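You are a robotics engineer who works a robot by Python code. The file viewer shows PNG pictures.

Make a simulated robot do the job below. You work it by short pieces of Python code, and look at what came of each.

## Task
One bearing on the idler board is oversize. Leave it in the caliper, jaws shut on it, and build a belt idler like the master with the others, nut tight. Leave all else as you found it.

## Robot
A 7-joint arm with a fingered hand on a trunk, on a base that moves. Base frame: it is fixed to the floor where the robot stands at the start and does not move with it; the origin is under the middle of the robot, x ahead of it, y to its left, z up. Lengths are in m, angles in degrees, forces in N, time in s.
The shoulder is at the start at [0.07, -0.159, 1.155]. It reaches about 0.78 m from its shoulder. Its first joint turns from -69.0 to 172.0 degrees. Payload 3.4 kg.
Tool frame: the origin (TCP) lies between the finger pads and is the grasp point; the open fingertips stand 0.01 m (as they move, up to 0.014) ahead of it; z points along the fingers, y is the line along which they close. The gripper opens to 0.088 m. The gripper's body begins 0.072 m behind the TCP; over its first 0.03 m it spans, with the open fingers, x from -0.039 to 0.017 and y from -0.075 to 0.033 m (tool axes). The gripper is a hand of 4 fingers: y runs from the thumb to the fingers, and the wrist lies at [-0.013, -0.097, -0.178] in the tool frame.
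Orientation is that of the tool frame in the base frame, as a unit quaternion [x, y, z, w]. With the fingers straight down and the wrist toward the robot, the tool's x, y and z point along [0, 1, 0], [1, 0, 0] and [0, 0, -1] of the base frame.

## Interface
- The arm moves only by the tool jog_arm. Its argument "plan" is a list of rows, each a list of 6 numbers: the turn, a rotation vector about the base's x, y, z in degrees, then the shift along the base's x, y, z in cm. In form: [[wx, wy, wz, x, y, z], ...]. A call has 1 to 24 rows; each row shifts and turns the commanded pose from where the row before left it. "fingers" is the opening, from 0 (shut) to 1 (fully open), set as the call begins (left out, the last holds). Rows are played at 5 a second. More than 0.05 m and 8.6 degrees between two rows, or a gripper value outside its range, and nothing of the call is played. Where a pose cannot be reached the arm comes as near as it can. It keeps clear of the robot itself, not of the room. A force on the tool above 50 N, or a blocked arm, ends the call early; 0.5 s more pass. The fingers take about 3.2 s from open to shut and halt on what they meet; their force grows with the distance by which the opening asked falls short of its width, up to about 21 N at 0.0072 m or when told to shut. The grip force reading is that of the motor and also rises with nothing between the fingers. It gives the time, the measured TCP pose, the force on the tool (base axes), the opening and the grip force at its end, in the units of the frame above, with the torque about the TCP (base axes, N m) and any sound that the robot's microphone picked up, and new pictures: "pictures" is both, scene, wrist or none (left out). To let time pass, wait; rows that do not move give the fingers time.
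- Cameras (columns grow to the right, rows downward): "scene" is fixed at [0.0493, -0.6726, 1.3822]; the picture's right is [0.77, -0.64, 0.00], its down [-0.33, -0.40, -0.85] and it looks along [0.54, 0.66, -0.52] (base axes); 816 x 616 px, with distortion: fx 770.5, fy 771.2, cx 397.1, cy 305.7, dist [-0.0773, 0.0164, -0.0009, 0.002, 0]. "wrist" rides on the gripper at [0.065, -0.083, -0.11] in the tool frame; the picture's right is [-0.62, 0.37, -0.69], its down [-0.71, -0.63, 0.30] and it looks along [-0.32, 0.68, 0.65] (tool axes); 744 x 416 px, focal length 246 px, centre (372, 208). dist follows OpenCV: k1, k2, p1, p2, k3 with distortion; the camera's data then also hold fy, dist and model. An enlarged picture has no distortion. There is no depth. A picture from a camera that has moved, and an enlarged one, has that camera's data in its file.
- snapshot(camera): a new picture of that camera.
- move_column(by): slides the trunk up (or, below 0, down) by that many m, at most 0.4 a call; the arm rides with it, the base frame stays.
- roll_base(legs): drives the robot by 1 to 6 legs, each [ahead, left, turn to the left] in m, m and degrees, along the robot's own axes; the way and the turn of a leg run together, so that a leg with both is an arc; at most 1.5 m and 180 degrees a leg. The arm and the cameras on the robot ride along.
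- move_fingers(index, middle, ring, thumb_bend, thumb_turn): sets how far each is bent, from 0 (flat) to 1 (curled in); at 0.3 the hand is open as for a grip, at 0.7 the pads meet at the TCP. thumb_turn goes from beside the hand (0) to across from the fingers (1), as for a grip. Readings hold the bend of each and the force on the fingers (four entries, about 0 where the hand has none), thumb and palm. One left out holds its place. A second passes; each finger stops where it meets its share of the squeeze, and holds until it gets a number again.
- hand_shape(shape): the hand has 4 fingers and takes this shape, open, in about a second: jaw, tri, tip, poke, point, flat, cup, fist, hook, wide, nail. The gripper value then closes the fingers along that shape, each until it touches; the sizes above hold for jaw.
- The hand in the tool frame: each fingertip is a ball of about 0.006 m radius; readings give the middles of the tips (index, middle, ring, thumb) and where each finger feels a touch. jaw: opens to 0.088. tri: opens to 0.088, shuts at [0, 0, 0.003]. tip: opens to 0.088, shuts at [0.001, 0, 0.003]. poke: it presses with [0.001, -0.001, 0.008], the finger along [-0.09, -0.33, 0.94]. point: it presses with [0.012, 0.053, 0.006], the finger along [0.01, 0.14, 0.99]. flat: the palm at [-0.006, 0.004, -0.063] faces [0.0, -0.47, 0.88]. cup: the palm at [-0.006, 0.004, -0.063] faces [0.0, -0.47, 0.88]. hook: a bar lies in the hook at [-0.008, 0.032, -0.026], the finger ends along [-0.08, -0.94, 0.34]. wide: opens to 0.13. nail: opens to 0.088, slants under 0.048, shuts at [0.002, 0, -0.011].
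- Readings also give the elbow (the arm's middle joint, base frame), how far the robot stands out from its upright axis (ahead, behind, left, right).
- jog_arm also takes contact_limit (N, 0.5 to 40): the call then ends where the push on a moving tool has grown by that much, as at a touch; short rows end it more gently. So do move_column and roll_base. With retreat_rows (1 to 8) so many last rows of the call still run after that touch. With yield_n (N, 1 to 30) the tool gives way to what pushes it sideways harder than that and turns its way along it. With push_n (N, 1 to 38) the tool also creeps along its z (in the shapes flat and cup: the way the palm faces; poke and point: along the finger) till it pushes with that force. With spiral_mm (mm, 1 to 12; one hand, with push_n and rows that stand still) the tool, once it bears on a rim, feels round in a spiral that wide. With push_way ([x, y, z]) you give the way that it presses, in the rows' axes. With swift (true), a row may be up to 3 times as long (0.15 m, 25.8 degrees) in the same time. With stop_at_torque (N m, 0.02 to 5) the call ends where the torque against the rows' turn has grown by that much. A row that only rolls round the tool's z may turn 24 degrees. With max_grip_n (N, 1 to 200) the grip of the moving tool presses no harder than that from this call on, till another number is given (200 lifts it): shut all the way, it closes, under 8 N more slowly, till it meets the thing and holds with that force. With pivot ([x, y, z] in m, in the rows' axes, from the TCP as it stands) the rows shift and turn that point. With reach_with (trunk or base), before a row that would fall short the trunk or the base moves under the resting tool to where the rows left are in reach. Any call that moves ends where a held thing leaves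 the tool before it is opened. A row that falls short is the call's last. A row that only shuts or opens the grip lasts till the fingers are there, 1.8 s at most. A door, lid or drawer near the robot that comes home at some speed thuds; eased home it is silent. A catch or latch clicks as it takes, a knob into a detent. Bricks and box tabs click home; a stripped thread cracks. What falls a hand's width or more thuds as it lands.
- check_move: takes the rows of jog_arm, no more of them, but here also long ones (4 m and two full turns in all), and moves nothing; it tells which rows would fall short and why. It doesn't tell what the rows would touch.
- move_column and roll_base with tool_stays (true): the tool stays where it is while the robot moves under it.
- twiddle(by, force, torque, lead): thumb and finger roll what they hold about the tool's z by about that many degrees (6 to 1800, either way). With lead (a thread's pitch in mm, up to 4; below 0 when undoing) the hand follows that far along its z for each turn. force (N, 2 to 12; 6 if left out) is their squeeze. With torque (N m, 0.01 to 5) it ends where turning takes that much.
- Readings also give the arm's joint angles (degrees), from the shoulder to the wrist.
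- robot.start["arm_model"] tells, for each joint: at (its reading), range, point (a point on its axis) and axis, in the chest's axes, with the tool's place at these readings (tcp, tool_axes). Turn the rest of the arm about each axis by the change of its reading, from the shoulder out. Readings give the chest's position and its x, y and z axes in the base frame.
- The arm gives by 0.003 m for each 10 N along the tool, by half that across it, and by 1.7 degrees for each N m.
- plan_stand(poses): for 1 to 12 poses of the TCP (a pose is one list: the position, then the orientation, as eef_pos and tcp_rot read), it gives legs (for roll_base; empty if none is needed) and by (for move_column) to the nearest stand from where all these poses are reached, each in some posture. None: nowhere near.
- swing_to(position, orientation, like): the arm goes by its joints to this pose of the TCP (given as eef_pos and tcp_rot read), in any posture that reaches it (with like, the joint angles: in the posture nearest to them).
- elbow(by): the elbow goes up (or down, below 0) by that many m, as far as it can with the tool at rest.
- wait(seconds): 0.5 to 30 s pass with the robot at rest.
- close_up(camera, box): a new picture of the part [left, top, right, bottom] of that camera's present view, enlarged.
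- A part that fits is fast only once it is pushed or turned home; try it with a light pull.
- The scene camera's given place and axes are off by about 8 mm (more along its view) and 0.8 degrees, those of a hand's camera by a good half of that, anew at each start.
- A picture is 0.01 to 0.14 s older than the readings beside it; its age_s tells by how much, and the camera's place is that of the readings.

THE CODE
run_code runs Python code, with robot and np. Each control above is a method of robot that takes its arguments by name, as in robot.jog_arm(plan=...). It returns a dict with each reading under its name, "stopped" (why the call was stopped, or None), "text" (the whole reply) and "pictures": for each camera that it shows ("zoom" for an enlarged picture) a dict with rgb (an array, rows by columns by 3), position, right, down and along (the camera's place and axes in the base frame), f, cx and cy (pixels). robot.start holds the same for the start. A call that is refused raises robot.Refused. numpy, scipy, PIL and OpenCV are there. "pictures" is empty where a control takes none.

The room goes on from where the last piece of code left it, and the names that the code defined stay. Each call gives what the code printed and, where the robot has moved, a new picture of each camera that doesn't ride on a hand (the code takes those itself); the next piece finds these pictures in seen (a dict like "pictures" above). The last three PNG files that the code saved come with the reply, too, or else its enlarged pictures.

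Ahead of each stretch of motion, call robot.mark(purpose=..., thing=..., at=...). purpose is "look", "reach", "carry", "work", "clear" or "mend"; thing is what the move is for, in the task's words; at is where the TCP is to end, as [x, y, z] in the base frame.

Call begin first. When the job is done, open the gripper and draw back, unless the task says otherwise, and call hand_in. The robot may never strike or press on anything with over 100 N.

Request:
begin()

```text
The code runs in /workdir/runs/start0.
clock: 0.0
eef_pos: [0.3925, -0.4627, 1.0254]
tcp_rot: [0.708, 0.706, 0.0, -0.001]
wrist_force: [0.2, -0.8, 0.8]
moment: [0.01, -0.02, 0.02]
finger_gap: 0.0874
grasp_force: 0.0
shape: jaw
bend: [0.3, 0.3, 0.3, 0.3, 0.97]
finger forces: [0.0, 0.1, 0.0, 0.0, 0.0, 0.1]
fingertips: [[0.0052, 0.0494, 0.0021], [-0.0092, 0.0508, 0.003], [-0.0226, 0.0501, 0.0005], [-0.0007, -0.0499, 0.0018]]
joint angles: [142.0, 9.4, -62.5, 105.9, -97.6, 57.7, 70.5]
elbow: [0.2509, -0.2305, 1.3611]
trunk travel left (down, up): [-0.778, 0.062]
robot x, y, heading: [0.0012, 0.0002, 0.0]
stands out: [0.456, 0.225, 0.221, 0.523]
chest position: [0.0007, -0.002, 1.1552]
chest axes: [[1.0, 0.0, -0.0004], [0.0, 1.0, 0.0015], [0.0004, -0.0015, 1.0]]
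at 0 s; pictures: scene
```

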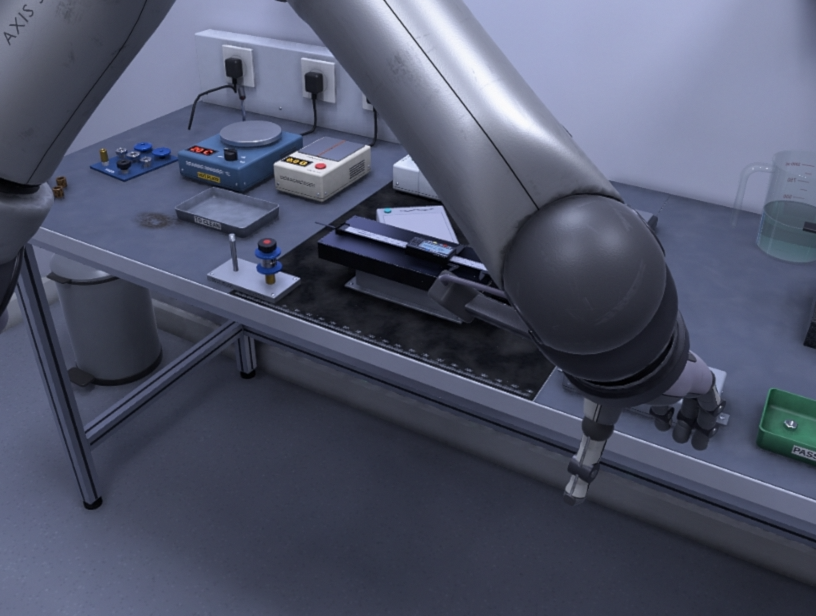

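```python
from PIL import Image
import json
print({k:v for k,v in robot.start.items() if k not in('pictures',)})
def save(p,name,scale=1):
    im=Image.fromarray(np.asarray(p['rgb']).astype(np.uint8))
    if scale!=1: im=im.resize((int(im.width*scale),int(im.height*scale)),Image.LANCZOS)
    im.save(name)
r=robot.snapshot(camera='wrist'); print(r['text']); w=r['pictures']['wrist']; save(w,'w.png',2)
print({k:v for k,v in w.items() if k!='rgb'})
r=robot.close_up(camera='scene',box=[70,120,206,222]); z=r['pictures']['zoom']; save(z,'a.png'); print({k:v for k,v in z.items() if k!='rgb'}, z['rgb'].shape)
r=robot.close_up(camera='scene',box=[190,215,326,317]); z=r['pictures']['zoom']; save(z,'b.png')
```

```text
{'stopped': None, 'text': 'clock: 0.0\neef_pos: [0.3925, -0.4627, 1.0254]\ntcp_rot: [0.708, 0.706, 0.0, -0.001]\nwrist_force: [0.2, -0.8, 0.8]\nmoment: [0.01, -0.02, 0.02]\nfinger_gap: 0.0874\ngrasp_force: 0.0\nshape: jaw\nbend: [0.3, 0.3, 0.3, 0.3, 0.97]\nfinger forces: [0.0, 0.1, 0.0, 0.0, 0.0, 0.1]\nfingertips: [[0.0052, 0.0494, 0.0021], [-0.0092, 0.0508, 0.003], [-0.0226, 0.0501, 0.0005], [-0.0007, -0.0499, 0.0018]]\njoint angles: [142.0, 9.4, -62.5, 105.9, -97.6, 57.7, 70.5]\nelbow: [0.2509, -0.2305, 1.3611]\ntrunk travel left (down, up): [-0.778, 0.062]\nrobot x, y, heading: [0.0012, 0.0002, 0.0]\nstands out: [0.456, 0.225, 0.221, 0.523]\nchest position: [0.0007, -0.002, 1.1552]\nchest axes: [[1.0, 0.0, -0.0004], [0.0, 1.0, 0.0015], [0.0004, -0.0015, 1.0]]', 'clock': 0.0, 'eef_pos': [0.3925, -0.4627, 1.0254], 'tcp_rot': [0.708, 0.706, 0.0, -0.001], 'wrist_force': [0.2, -0.8, 0.8], 'moment': [0.01, -0.02, 0.02], 'finger_gap': 0.0874, 'grasp_force': 0.0, 'shape': 'jaw', 'bend': [0.3, 0.3, 0.3, 0.3, 0.97], 'finger forces': [0.0, 0.1, 0.0, 0.0, 0.0, 0.1], 'fingertips':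 [[0.0052, 0.0494, 0.0021], [-0.0092, 0.0508, 0.003], [-0.0226, 0.0501, 0.0005], [-0.0007, -0.0499, 0.0018]], 'joint angles': [142.0, 9.4, -62.5, 105.9, -97.6, 57.7, 70.5], 'elbow': [0.2509, -0.2305, 1.3611], 'trunk travel left (down, up)': [-0.778, 0.062], 'robot x, y, heading': [0.0012, 0.0002, 0.0], 'stands out': [0.456, 0.225, 0.221, 0.523], 'chest position': [0.0007, -0.002, 1.1552], 'chest axes': [[1.0, 0.0, -0.0004], [0.0, 1.0, 0.0015], [0.0004, -0.0015, 1.0]], 'arm_model': {'at': [141.95, 9.36, -62.53, 105.95, -97.61, 57.67, 70.52], 'range': [[-66.0, 170.0], [-23.0, 147.0], [-147.0, 147.0], [2.0, 144.0], [-164.0, 164.0], [-115.0, 115.0], [-172.0, 172.0]], 'point': [[0.0695, -0.0904, 0.0004], [0.0695, -0.1571, 0.0005], [0.1205, -0.1706, 0.0658], [0.2474, -0.2273, 0.2067], [0.2753, -0.3132, 0.1693], [0.2946, -0.4718, 0.051], [0.3277, -0.4719, 0.0071]], 'axis': [[0.0, -1.0, 0.0015], [0.7877, -0.0009, -0.616], [0.6078, -0.1615, 0.7775], [0.7451, 0.4545, -0.4881], [0.097, -0.7979, -0.5949], [0.7526, -0.3323, 0.5684], [0.6021, -0.0018, -0.7984]], 'slides': [False, False, False, False, False, False, False], 'tcp': [0.3915, -0.4596, -0.1268], 'tool_axes': [[0.0001, 1.0, -0.0022], [1.0, -0.0001, 0.0004], [0.0004, -0.0022, -1.0]]}}
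taken
{'position': array([ 0.3101, -0.3963,  1.1377]), 'right': array([ 0.3704, -0.6204,  0.6913]), 'down': array([-0.6295, -0.7149, -0.3044]), 'along': array([ 0.683 , -0.3225, -0.6554]), 'f': 245.6, 'cx': 372.0, 'cy': 208.0, 'age_s': 0.023}
{'position': array([ 0.0493, -0.6726,  1.3822]), 'right': array([ 0.7711, -0.6367,  0.    ]), 'down': array([-0.3307, -0.4006, -0.8545]), 'along': array([ 0.544 ,  0.659 , -0.5194]), 'f': 4444.1, 'cx': 1926.0, 'cy': 1093.5, 'age_s': 0.067} (612, 816, 3)
at 0 s; pictures: w.png, a.png, b.png
```

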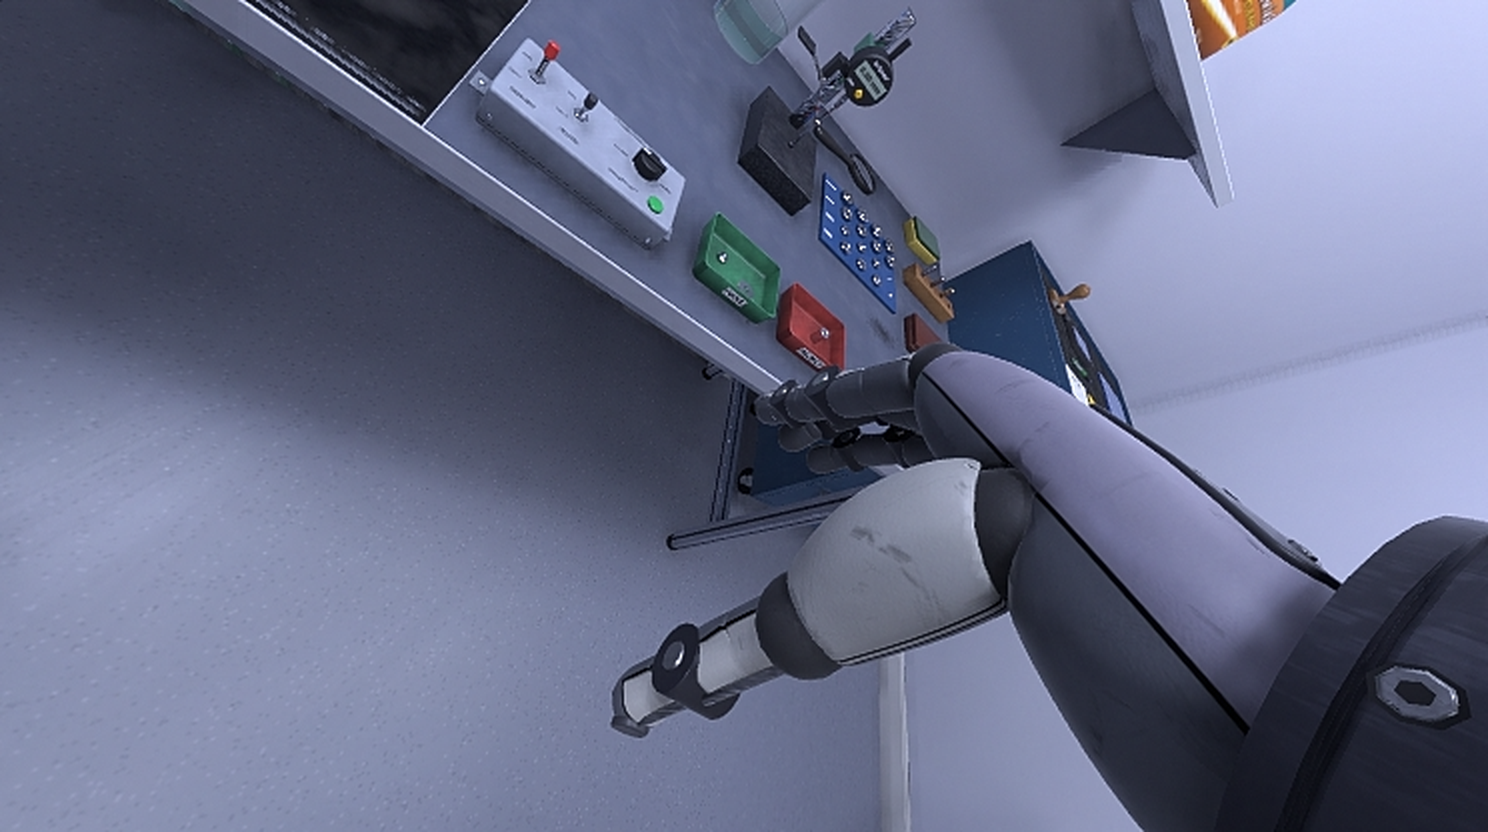

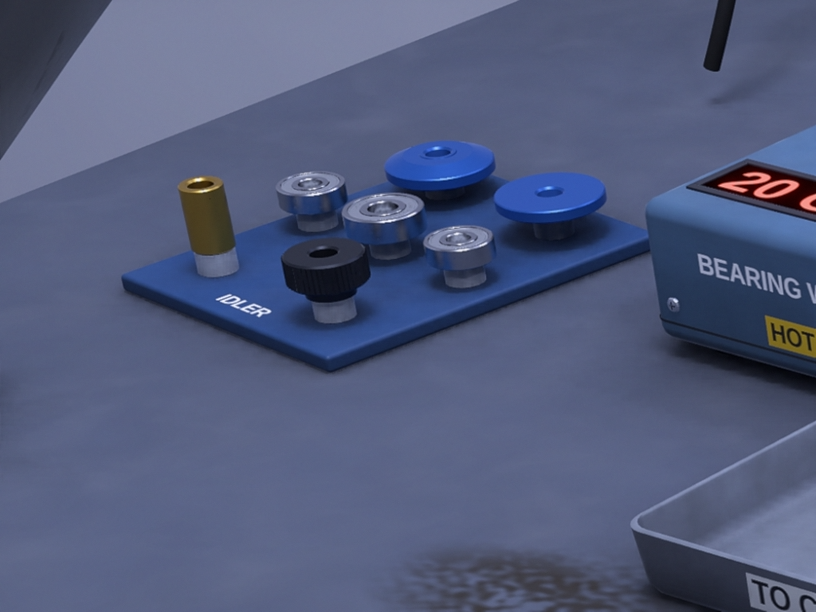

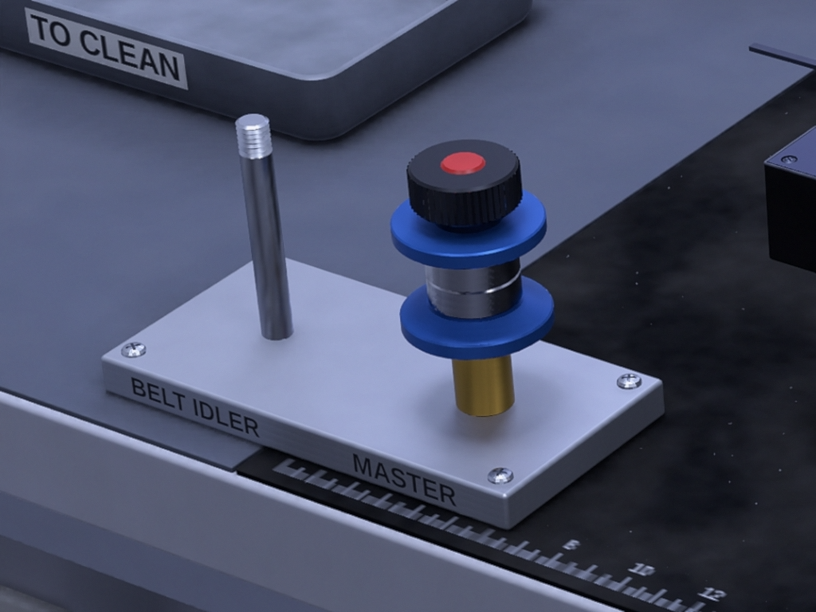

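```python
def zoom(box,name,cam='scene',scale=1):
    r=robot.close_up(camera=cam,box=box); z=r['pictures']['zoom']; save(z,name,scale); return z
z1=zoom([305,190,505,340],'a.png',scale=1.5)
z2=zoom([370,190,490,280],'b.png',scale=1.5)
z3=zoom([225,225,305,295],'c.png',scale=1.5)
```

```text
at 0 s; pictures: a.png, b.png, c.png
```

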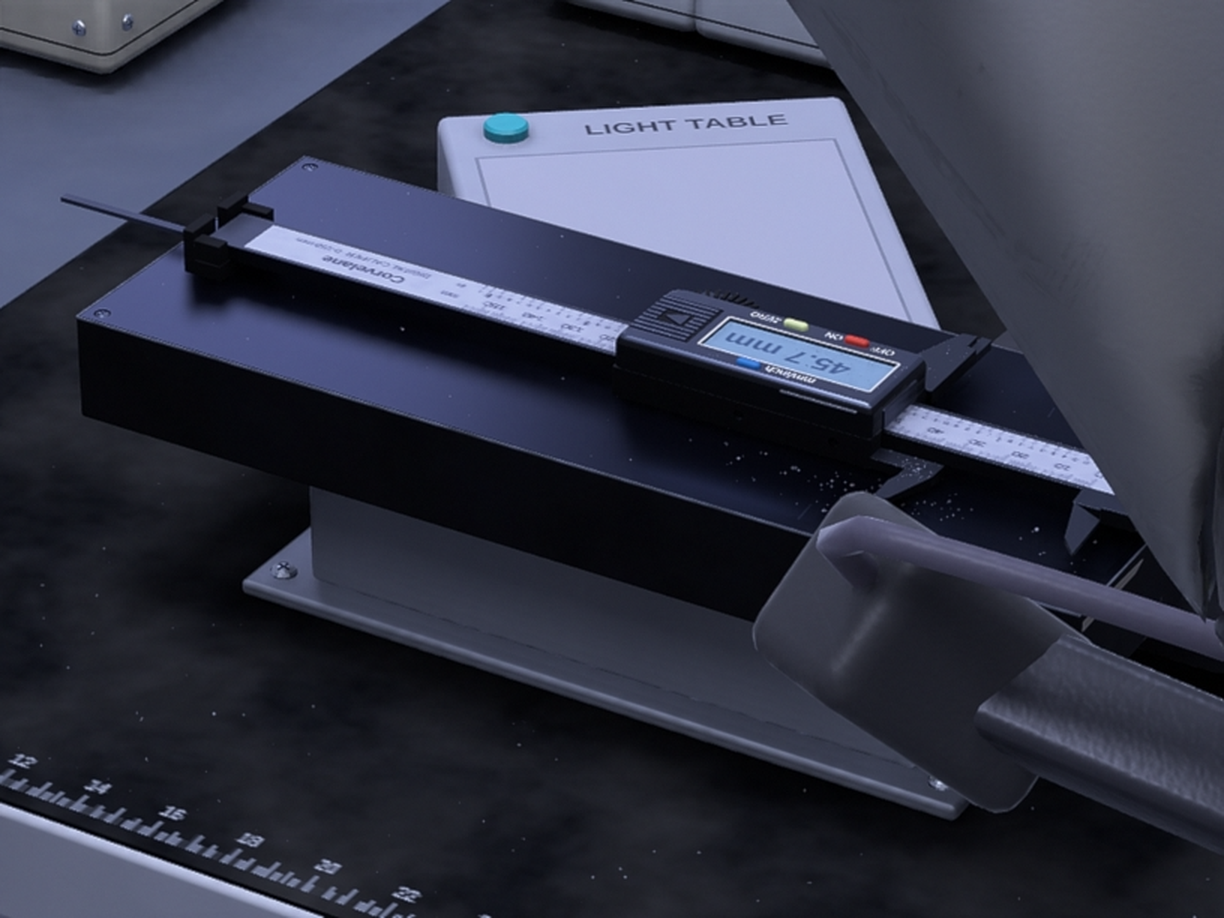

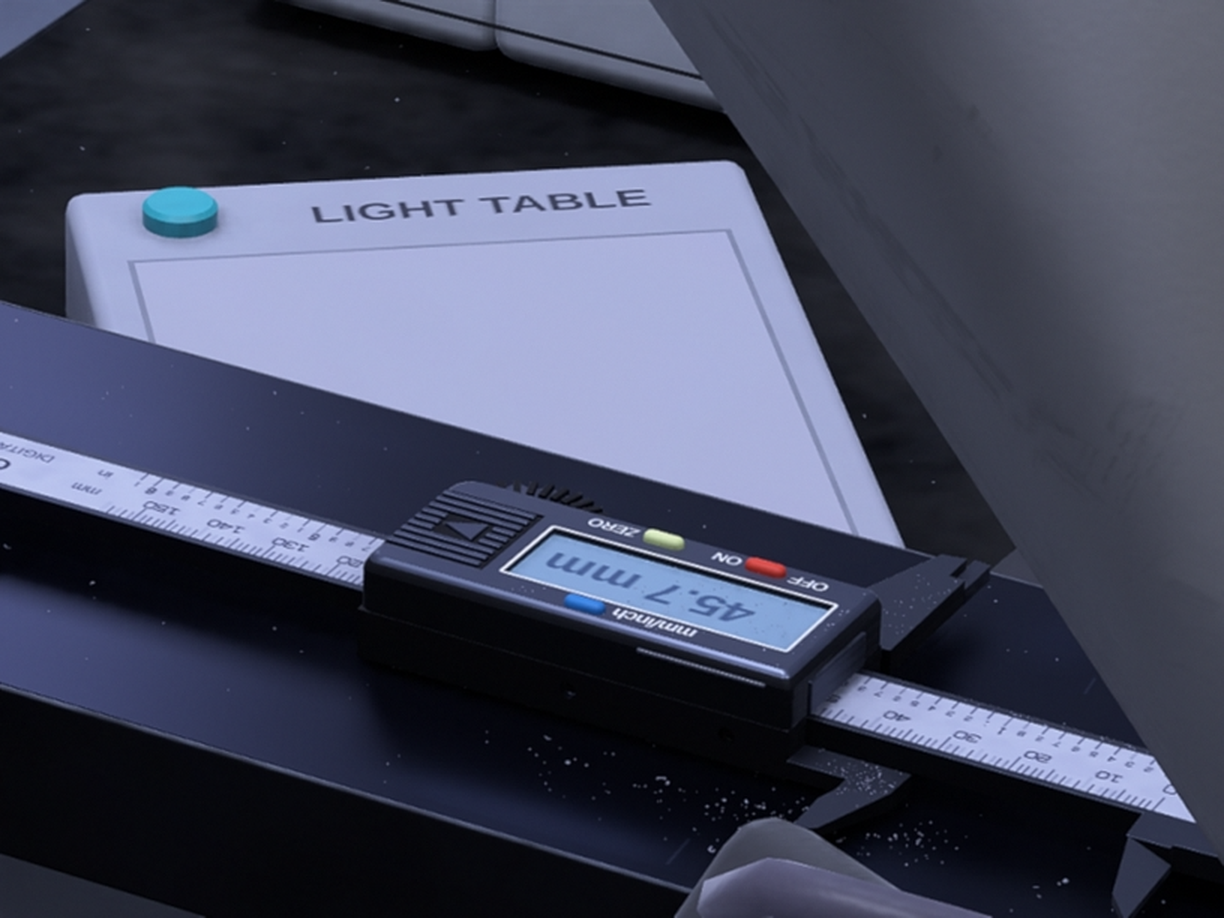

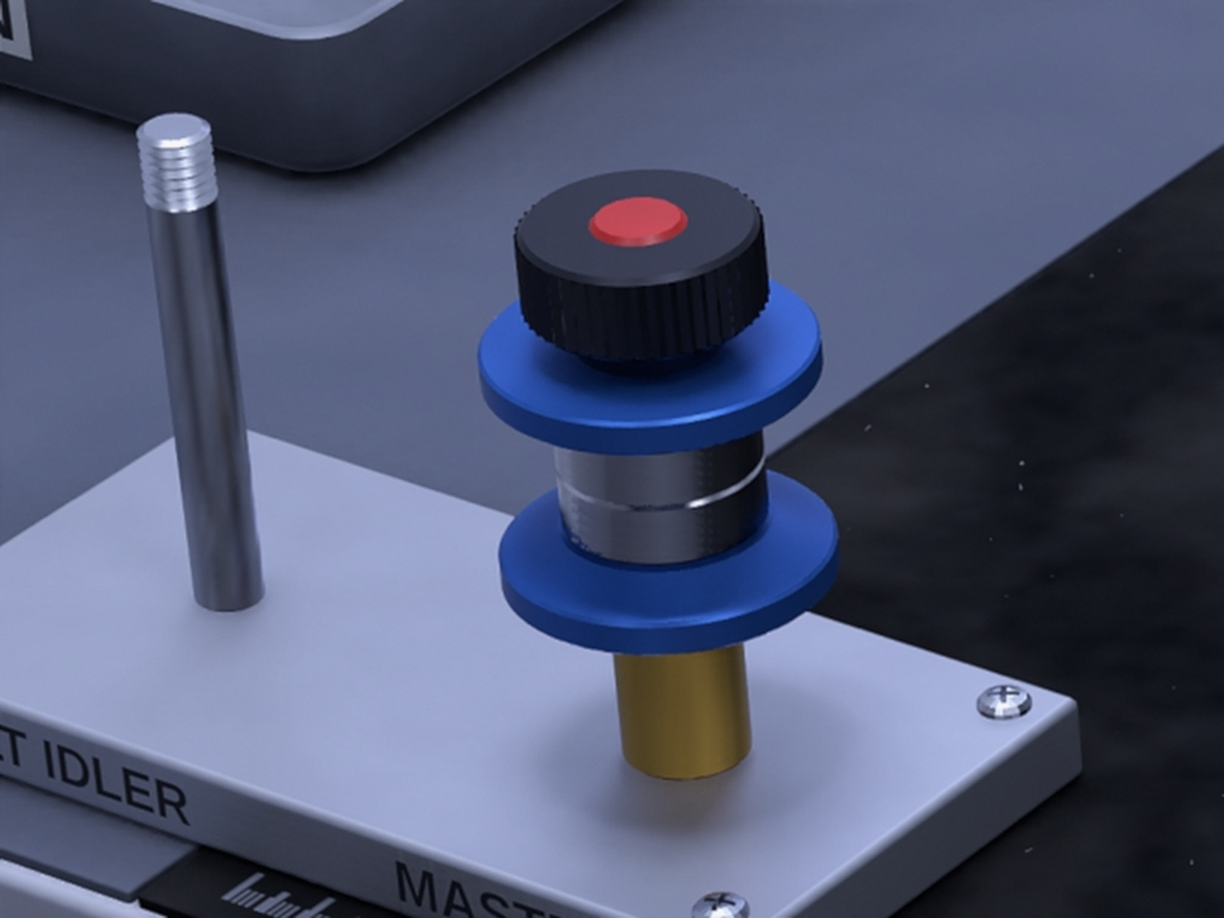

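```python
import cv2
from scipy.spatial.transform import Rotation as Rot
np.set_printoptions(precision=4,suppress=True)
S0=robot.snapshot(camera='scene')['pictures']['scene']
print({k:v for k,v in S0.items() if k!='rgb'})
def ray(p,u,v):
    if 'dist' in p and p.get('dist') is not None:
        K=np.array([[p['f'],0,p['cx']],[0,p.get('fy',p['f']),p['cy']],[0,0,1]])
        x,y=cv2.undistortPoints(np.array([[[u,v]]],float),K,np.array(p['dist'],float))[0,0]
    else:
        x,y=(u-p['cx'])/p['f'],(v-p['cy'])/p['f']
    d=np.array(p['along'])+x*np.array(p['right'])+y*np.array(p['down'])
    return np.array(p['position'],float),d/np.linalg.norm(d)
def onz(p,u,v,z):
    o,d=ray(p,u,v); return o+d*(z-o[2])/d[2]
def tri(rays):
    A=np.zeros((3,3));b=np.zeros(3)
    for o,d in rays:
        M=np.eye(3)-np.outer(d,d);A+=M;b+=M@o
    X=np.linalg.solve(A,b)
    return X,[np.linalg.norm(np.cross(X-o,d)) for o,d in rays]
def proj(p,X):
    q=np.array(X,float)-np.array(p['position'])
    x,y,z=q@np.array(p['right']),q@np.array(p['down']),q@np.array(p['along'])
    x,y=x/z,y/z
    if p.get('dist') is not None:
        k1,k2,p1,p2,k3=p['dist'];r2=x*x+y*y;k=1+k1*r2+k2*r2*r2+k3*r2**3
        x,y=x*k+2*p1*x*y+p2*(r2+2*x*x),y*k+p1*(r2+2*y*y)+2*p2*x*y
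    return np.array([p['cx']+p['f']*x,p['cy']+p.get('fy',p['f'])*y]).T
za=zoom([480,330,616,432],'a.png')
zb=zoom([180,0,304,93],'b.png',cam='wrist')
zc=zoom([680,370,816,472],'c.png')
```

```text
{'position': array([ 0.0493, -0.6726,  1.3822]), 'right': array([ 0.7711, -0.6367,  0.    ]), 'down': array([-0.3307, -0.4006, -0.8545]), 'along': array([ 0.544 ,  0.659 , -0.5194]), 'f': 770.5, 'cx': 397.1, 'cy': 305.7, 'fy': 771.2, 'dist': array([-0.0773,  0.0164, -0.0009,  0.002 ,  0.    ]), 'model': 'radial', 'age_s': 0.067}
at 0 s; pictures: a.png, b.png, c.png
```

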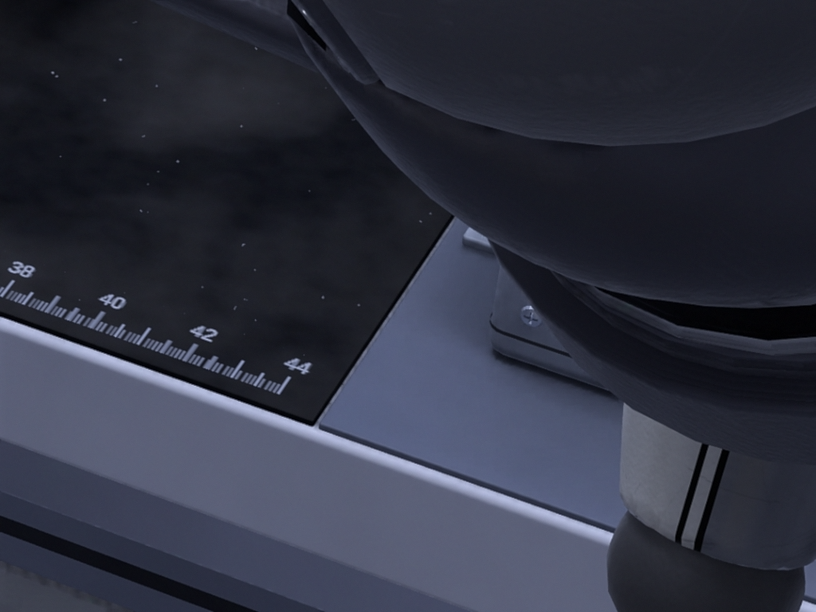

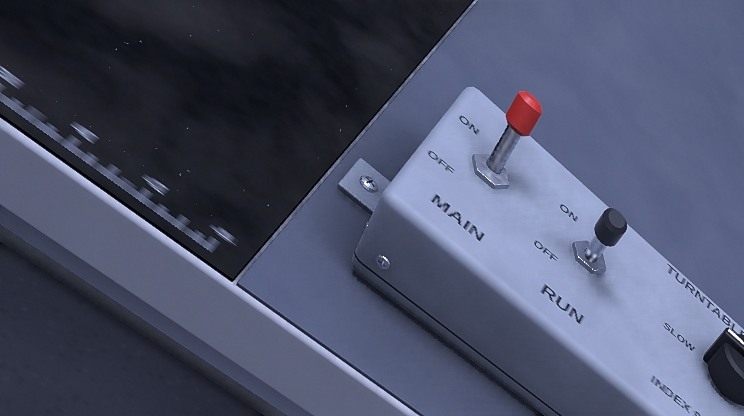

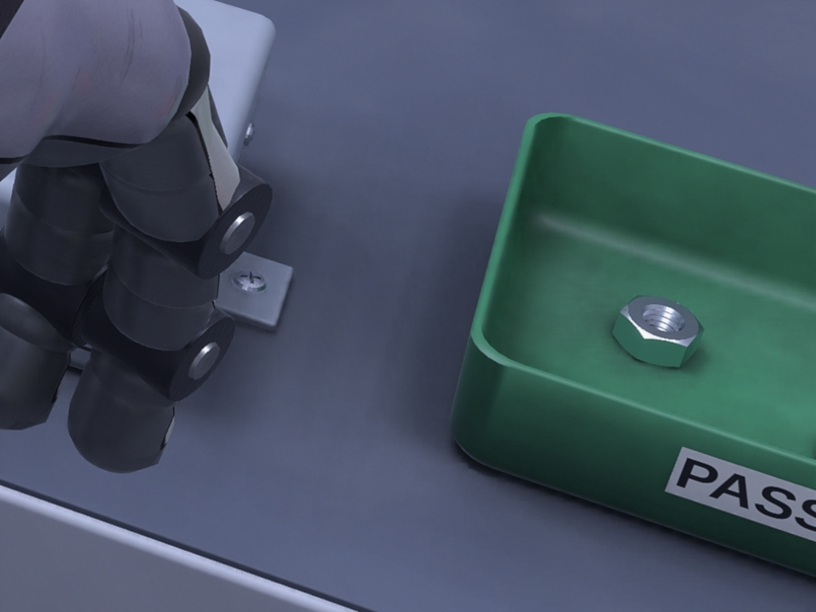

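```python
zd=zoom([320,90,444,183],'a.png',cam='wrist')
ze=zoom([88,135,182,185],'b.png',scale=2)
zf=zoom([200,270,400,380],'c.png',scale=1.5)
print(ze['rgb'].shape, zf['rgb'].shape)
```

```text
(612, 816, 3) (612, 816, 3)
at 0 s; pictures: a.png, b.png, c.png
```

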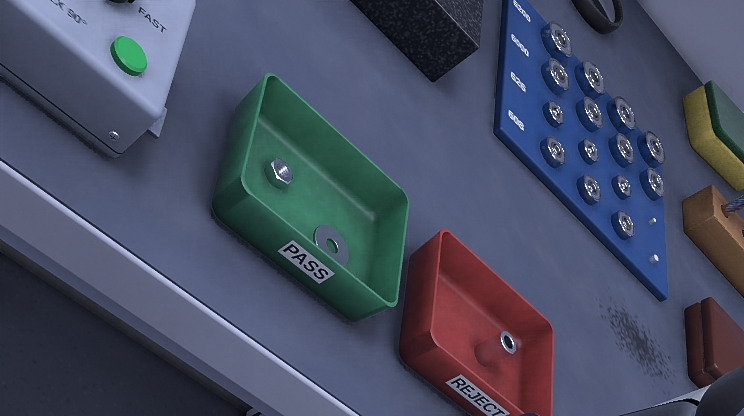

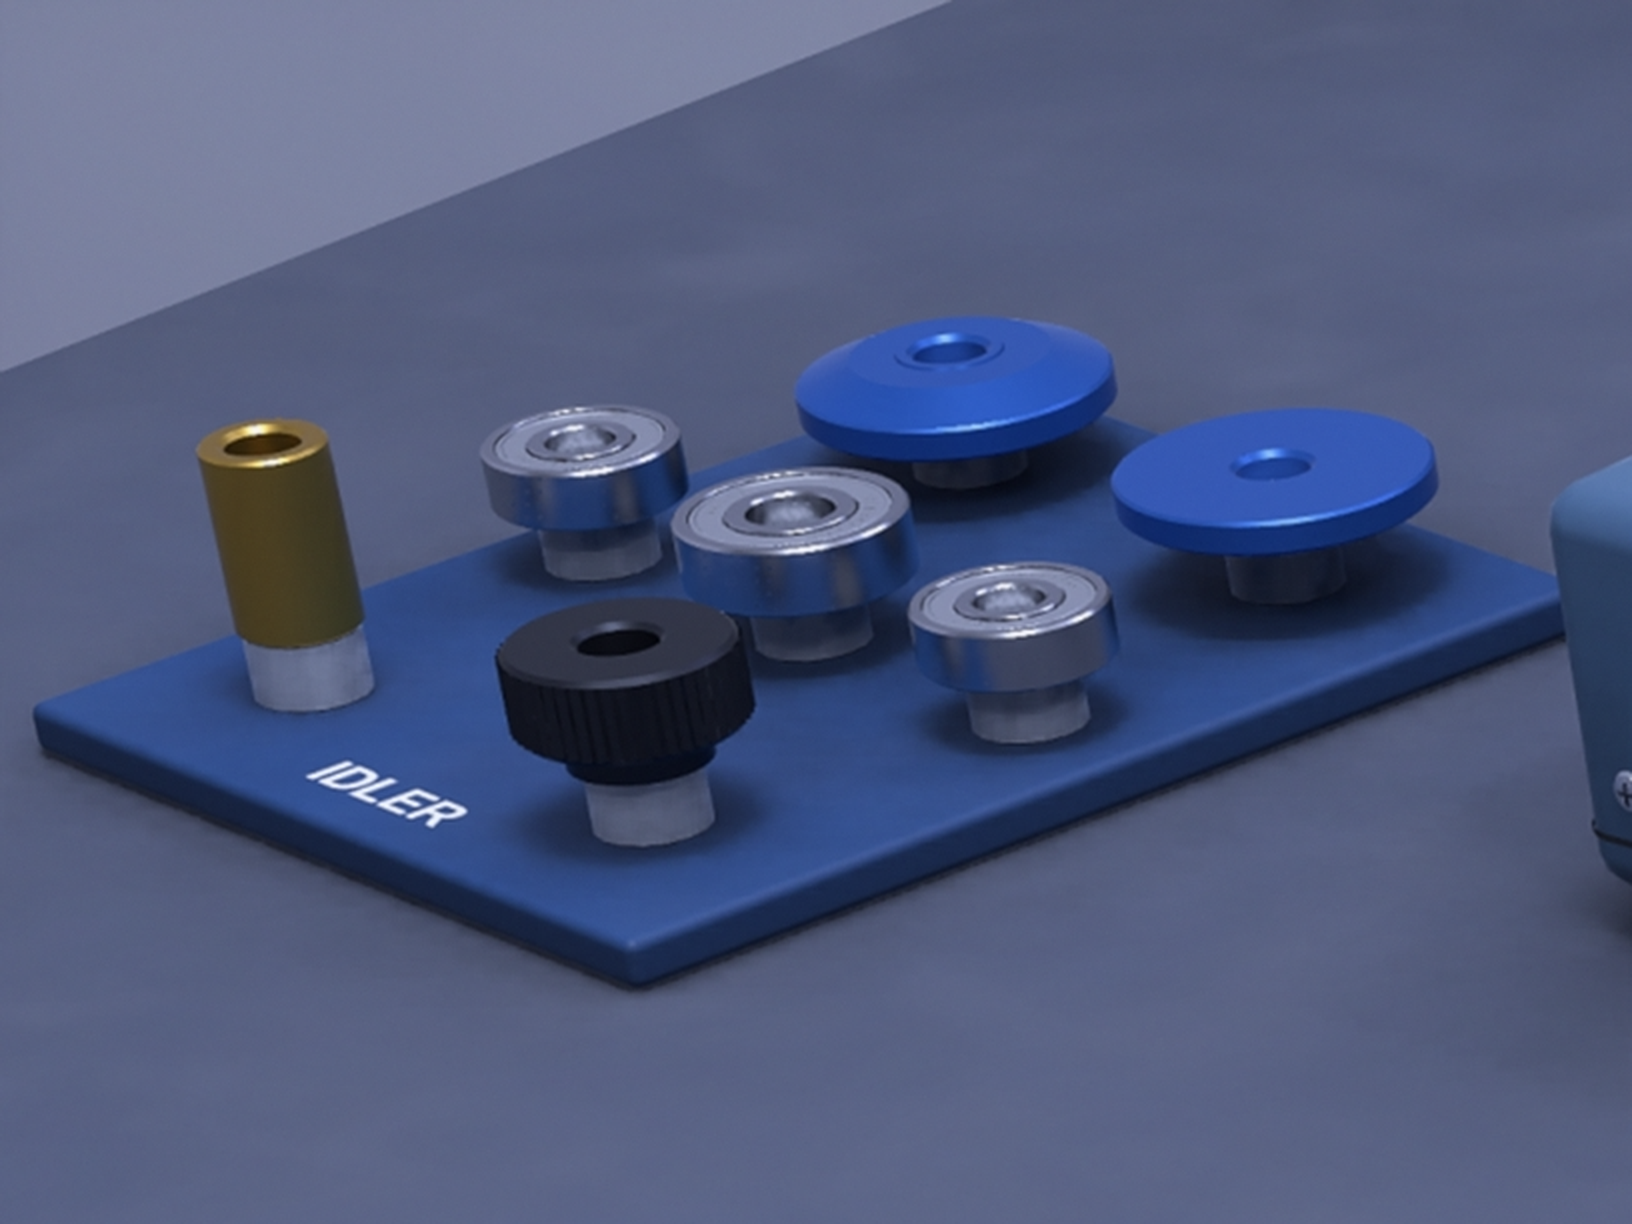

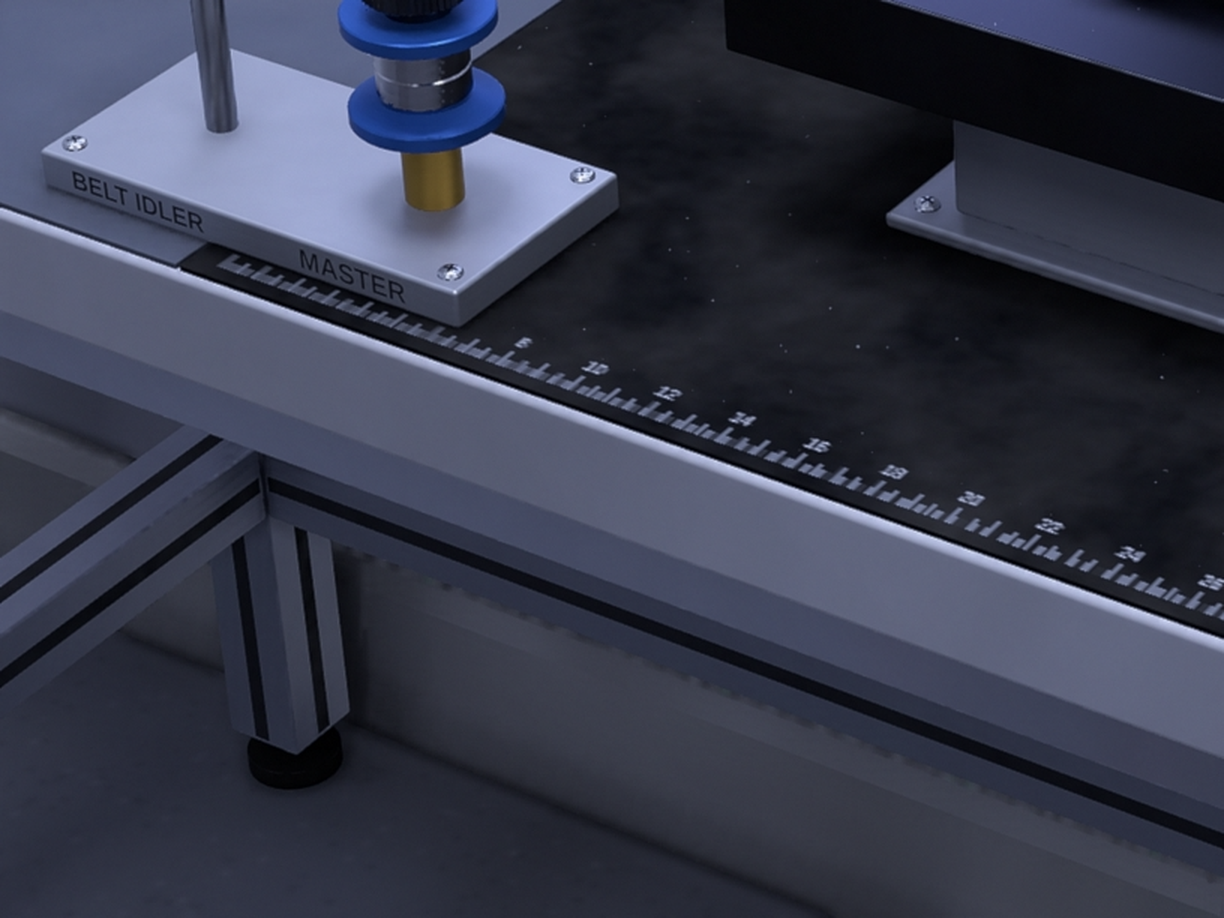

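```python
print(tri([ray(za,316,425),ray(zb,235,283)]))
print(tri([ray(za,531,315),ray(zb,383,262)]))
print(tri([ray(za,279,392),ray(zb,209,250)]))
print(tri([ray(zc,663,318),ray(zd,281,172)]))
for z in (0.84,0.85,0.86,0.87,0.88,0.89,0.9):
    a=onz(za,279,392,z); b=onz(zf,221/1.5,268/1.5,z); print(z,a,b,np.linalg.norm(a-b))
```

```text
(array([ 0.597 , -0.2316,  0.8287]), [np.float64(0.014495827677134802), np.float64(0.01449582767713471)])
(array([ 0.6912, -0.2149,  0.7952]), [np.float64(0.014310021014867422), np.float64(0.014310021014867492)])
(array([ 0.591 , -0.2261,  0.8369]), [np.float64(0.014688562647817536), np.float64(0.01468856264781761)])
(array([ 0.851 , -0.4349,  0.7856]), [np.float64(0.009778959717358671), np.float64(0.009778959717358683)])
0.84 [ 0.6054 -0.2309  0.84  ] [0.4636 0.1835 0.84  ] 0.4379512722522143
0.85 [ 0.5951 -0.239   0.85  ] [0.456  0.1677 0.85  ] 0.4298739710302996
0.86 [ 0.5849 -0.2472  0.86  ] [0.4484 0.1519 0.86  ] 0.42179666980838504
0.87 [ 0.5746 -0.2553  0.87  ] [0.4407 0.1362 0.87  ] 0.4137193685864703
0.88 [ 0.5643 -0.2635  0.88  ] [0.4331 0.1204 0.88  ] 0.40564206736455555
0.89 [ 0.5541 -0.2716  0.89  ] [0.4254 0.1046 0.89  ] 0.3975647661426409
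0.9 [ 0.5438 -0.2797  0.9   ] [0.4178 0.0888 0.9   ] 0.3894874649207262
at 0 s; pictures: none, as the robot has not moved
```

```python
ZT=0.8375
def e(u,v,z): return onz(ze,u/2,v/2,z)
print('board corners',e(45,755,ZT),e(637,988,ZT),e(1560,632,ZT))
# heights via vertical line
def height(p,base,u,v):
    o,d=ray(p,u,v); t=((base[:2]-o[:2])@d[:2])/(d[:2]@d[:2]); return o+d*t
c=e(637,988,ZT); print(height(ze,c,632/2,943/2))
zb_=ZT+0.005
posts={'spacer':((313,688),(262,441),133),'nut':((654,822),(617,638),243),'b1':((604,559),(580,440),202),'big':((815,637),(790,510),240),'b2':((1030,720),(1009,600),204),'f1':((970,467),(948,350),320),'f2':((1288,580),(1271,465),326)}
est={}
for k,(b,t,wd) in posts.items():
    B=e(*b,zb_); T=height(ze,B,t[0]/2,t[1]/2); dep=(T-ze['position'])@ze['along']
    x=(t[0]/2-ze['cx'])/ze['f']
    print(k,B,T,'dia',wd/2/ze['f']*dep/np.sqrt(1+x*x*0.73)); est[k]=T
B=onz(z3,228/1.5,593/1.5,ZT+0.010); T=height(z3,B,174/1.5,129/1.5); print('stud',B,T)
B=onz(z3,687/1.5,748/1.5,ZT+0.010); T=height(z3,B,638/1.5,222/1.5); print('master',B,T)
c1=onz(z1,245/1.5,592/1.5,ZT); c2=onz(z1,957/1.5,820/1.5,ZT); print('cal foot',c1,c2,np.linalg.norm(c1-c2))
for z in (0.88,0.9,0.91,0.92,0.93,0.94):
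    a=onz(z2,105/1.5,512/1.5,z); b=onz(z2,1135/1.5,808/1.5,z); print(z,a,b,np.linalg.norm(a-b))
```

```text
board corners [0.4835 0.8022 0.8375] [0.508  0.69   0.8375] [0.6367 0.7274 0.8375]
[0.5084 0.6899 0.8428]
spacer [0.5114 0.79   0.8425] [0.5115 0.79   0.8724] dia 0.014525609231013524
nut [0.5251 0.7241 0.8425] [0.525  0.7241 0.8644] dia 0.026144999033499004
b1 [0.5544 0.8097 0.8425] [0.5544 0.8097 0.8573] dia 0.02286011332464834
big [0.5632 0.7687 0.8425] [0.5631 0.7688 0.8581] dia 0.026860969620345645
b2 [0.5714 0.7272 0.8425] [0.5714 0.7272 0.857 ] dia 0.022579709344909066
f1 [0.6012 0.8121 0.8425] [0.6011 0.8121 0.8572] dia 0.037104518863771474
f2 [0.6142 0.7512 0.8425] [0.6144 0.7511 0.8567] dia 0.037206753657493846
stud [0.4916 0.2314 0.8475] [0.4919 0.2312 0.9044]
master [0.5124 0.169  0.8475] [0.5127 0.1689 0.9106]
cal foot [0.5956 0.1057 0.8375] [ 0.6553 -0.0709  0.8375] 0.18640600639775373
0.88 [0.6735 0.1222 0.88  ] [ 0.7245 -0.0348  0.88  ] 0.16508470647222023
0.9 [0.6486 0.0905 0.9   ] [ 0.6976 -0.0602  0.9   ] 0.15851024584011278
0.91 [0.6362 0.0747 0.91  ] [ 0.6842 -0.0729  0.91  ] 0.1552230155240589
0.92 [0.6238 0.0589 0.92  ] [ 0.6707 -0.0856  0.92  ] 0.1519357852080052
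0.93 [0.6113 0.0431 0.93  ] [ 0.6573 -0.0983  0.93  ] 0.14864855489195136
0.94 [0.5989 0.0272 0.94  ] [ 0.6439 -0.111   0.94  ] 0.1453613245758977
at 0 s; pictures: none, as the robot has not moved
```

```python
from scipy.optimize import least_squares
AM=robot.start['arm_model']
q0=np.array(AM['at']);RNG=np.array(AM['range']);PT=np.array(AM['point']);AX=np.array(AM['axis']);AX/=np.linalg.norm(AX,axis=1)[:,None]
TCP0=np.array(AM['tcp']);R0=np.array(AM['tool_axes']).T
def fk(q):
    R=np.eye(3);t=np.zeros(3);pts=[]
    for i in range(7):
        pts.append(R@PT[i]+t)
        Ri=Rot.from_rotvec(AX[i]*np.radians(q[i]-q0[i])).as_matrix()
        t=t+R@(PT[i]-Ri@PT[i]);R=R@Ri
    return R@TCP0+t,R@R0,pts
def Rz(a): return Rot.from_euler('z',a,degrees=True).as_matrix()
RD=np.array([[0,1,0],[1,0,0],[0,0,-1.]])
def Ryaw(psi): return Rz(psi)@RD
def quat(psi): return Rot.from_matrix(Ryaw(psi)).as_quat().tolist()
def ik(p,psi,stand,cz=1.155,qi=None):
    pc=Rz(-stand[2])@(np.array(p)-[stand[0],stand[1],cz]);Rc=Ryaw(psi-stand[2])
    mid=RNG.mean(1);half=(RNG[:,1]-RNG[:,0])/2
    def f(q):
        P,R,_=fk(q)
        return np.r_[(P-pc)*1000,Rot.from_matrix(R@Rc.T).as_rotvec()*300,0.5*((q-mid)/half)**3]
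    s=least_squares(f,q0 if qi is None else qi,bounds=(RNG[:,0],RNG[:,1]))
    el=Rz(stand[2])@fk(s.x)[2][3]+[stand[0],stand[1],cz]
    return s.x.round(0),round(float(np.linalg.norm(s.fun[:6])),2),el.round(2)
P={'big':([0.55,0.73,0.865],35),'f1':([0.60,0.80,0.86],40),'stud':([0.49,0.22,0.87],10),'studhi':([0.49,0.22,0.95],10),'cal':([0.70,-0.06,0.92],0),'cal2':([0.70,-0.06,0.92],19)}
print(robot.plan_stand(poses=[list(p)+quat(a) for p,a in P.values()])['text'])
O=np.array([0.454,0.18]);N=np.array([0.946,0.324]);T_=np.array([-0.324,0.946])
for n,t,h in [(-0.31,0.33,19),(-0.33,0.32,35),(-0.34,0.30,45)]:
    xy=O+n*N+t*T_; st=[xy[0],xy[1],h]; print('stand',st)
    for k,(p,a) in P.items(): print('  ',k,*ik(p,a,st))
```

```text
legs: None
by: None
stand [np.float64(0.053820000000000034), np.float64(0.39174), 19]
   big [  91.   -4.   64.   64. -114.  -47.   70.] 0.0 [0.42 0.4  1.15]
   f1 [  76.  -23.   90.   17. -117.  -44.   29.] 22.71 [0.35 0.47 1.1 ]
   stud [135.  11. -32. 137. -36.  45.  19.] 0.0 [0.39 0.27 1.33]
   studhi [150.  -1. -39. 142. -56.  39.  40.] 0.0 [0.32 0.31 1.39]
   cal [ 98.  38. -62.  44. -81.  57. 107.] 0.0 [0.43 0.15 1.17]
   cal2 [ 85.  54. -56.  11. -83.  67. 106.] 3.19 [0.39 0.09 1.13]
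stand [np.float64(0.03813999999999999), np.float64(0.37579999999999997), 35]
   big [ 103.   11.   46.   74. -109.  -40.   82.] 0.0 [0.43 0.42 1.2 ]
   f1 [ 82.  -9.  63.  16. -84. -41.  29.] 0.03 [0.36 0.5  1.1 ]
   stud [126.  14. -50. 139. -42.  59.  33.] 0.0 [0.42 0.34 1.3 ]
   studhi [136.  -0. -62. 143. -60.  57.  49.] 0.0 [0.37 0.38 1.35]
   cal [ 99.  57. -67.  42. -80.  59. 106.] 0.0 [0.44 0.16 1.17]
   cal2 [ 77.  71. -60.  11. -71.  70. 104.] 5.69 [0.39 0.1  1.13]
stand [np.float64(0.03516000000000004), np.float64(0.35363999999999995), 45]
   big [ 108.   17.   36.   78. -107.  -35.   89.] 0.0 [0.43 0.43 1.22]
   f1 [ 88.   6.  52.  33. -83. -38.  42.] 0.0 [0.4  0.48 1.13]
   stud [122.  19. -57. 140. -42.  65.  37.] 0.0 [0.44 0.37 1.28]
   studhi [134.   7. -72. 144. -61.  60.  50.] 3.78 [0.38 0.39 1.34]
   cal [101.  66. -73.  45. -75.  61. 103.] 0.0 [0.45 0.17 1.16]
   cal2 [ 56.  81. -48.  11. -61.  71. 104.] 2.14 [0.4  0.1  1.13]
at 0 s; pictures: scene
```

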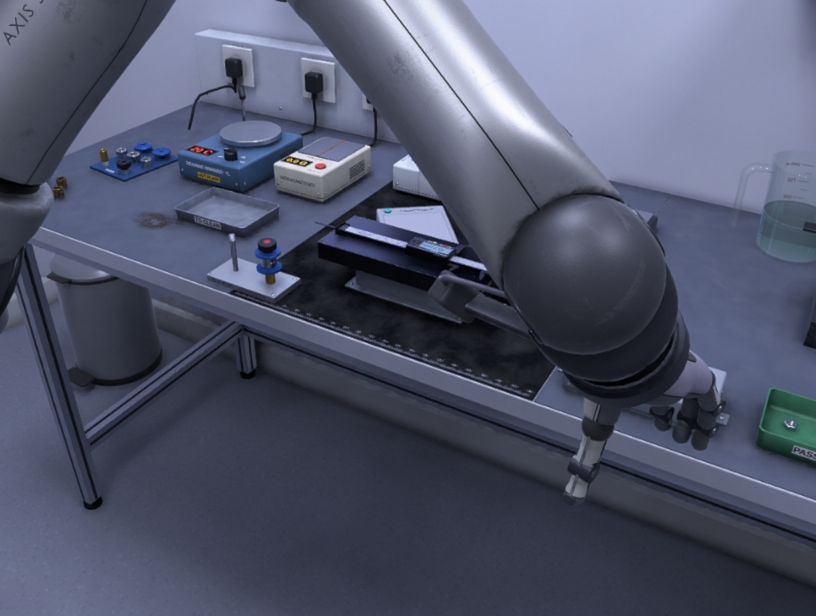

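```python
from scipy.ndimage import map_coordinates, gaussian_filter1d
zfull=zoom([0,0,816,616],'a.png',scale=2)
print({k:v for k,v in zfull.items() if k!='rgb'},zfull['rgb'].shape)
zl=zoom([0,230,380,517],'b.png',scale=2)
zt=zoom([540,420,676,522],'c.png')
```

```text
{'position': array([ 0.0493, -0.6726,  1.3822]), 'right': array([ 0.7711, -0.6367,  0.    ]), 'down': array([-0.3307, -0.4006, -0.8545]), 'along': array([ 0.544 ,  0.659 , -0.5194]), 'f': 740.1, 'cx': 399.3, 'cy': 303.0, 'age_s': 0.067} (612, 816, 3)
at 0 s; pictures: a.png, b.png, c.png
```

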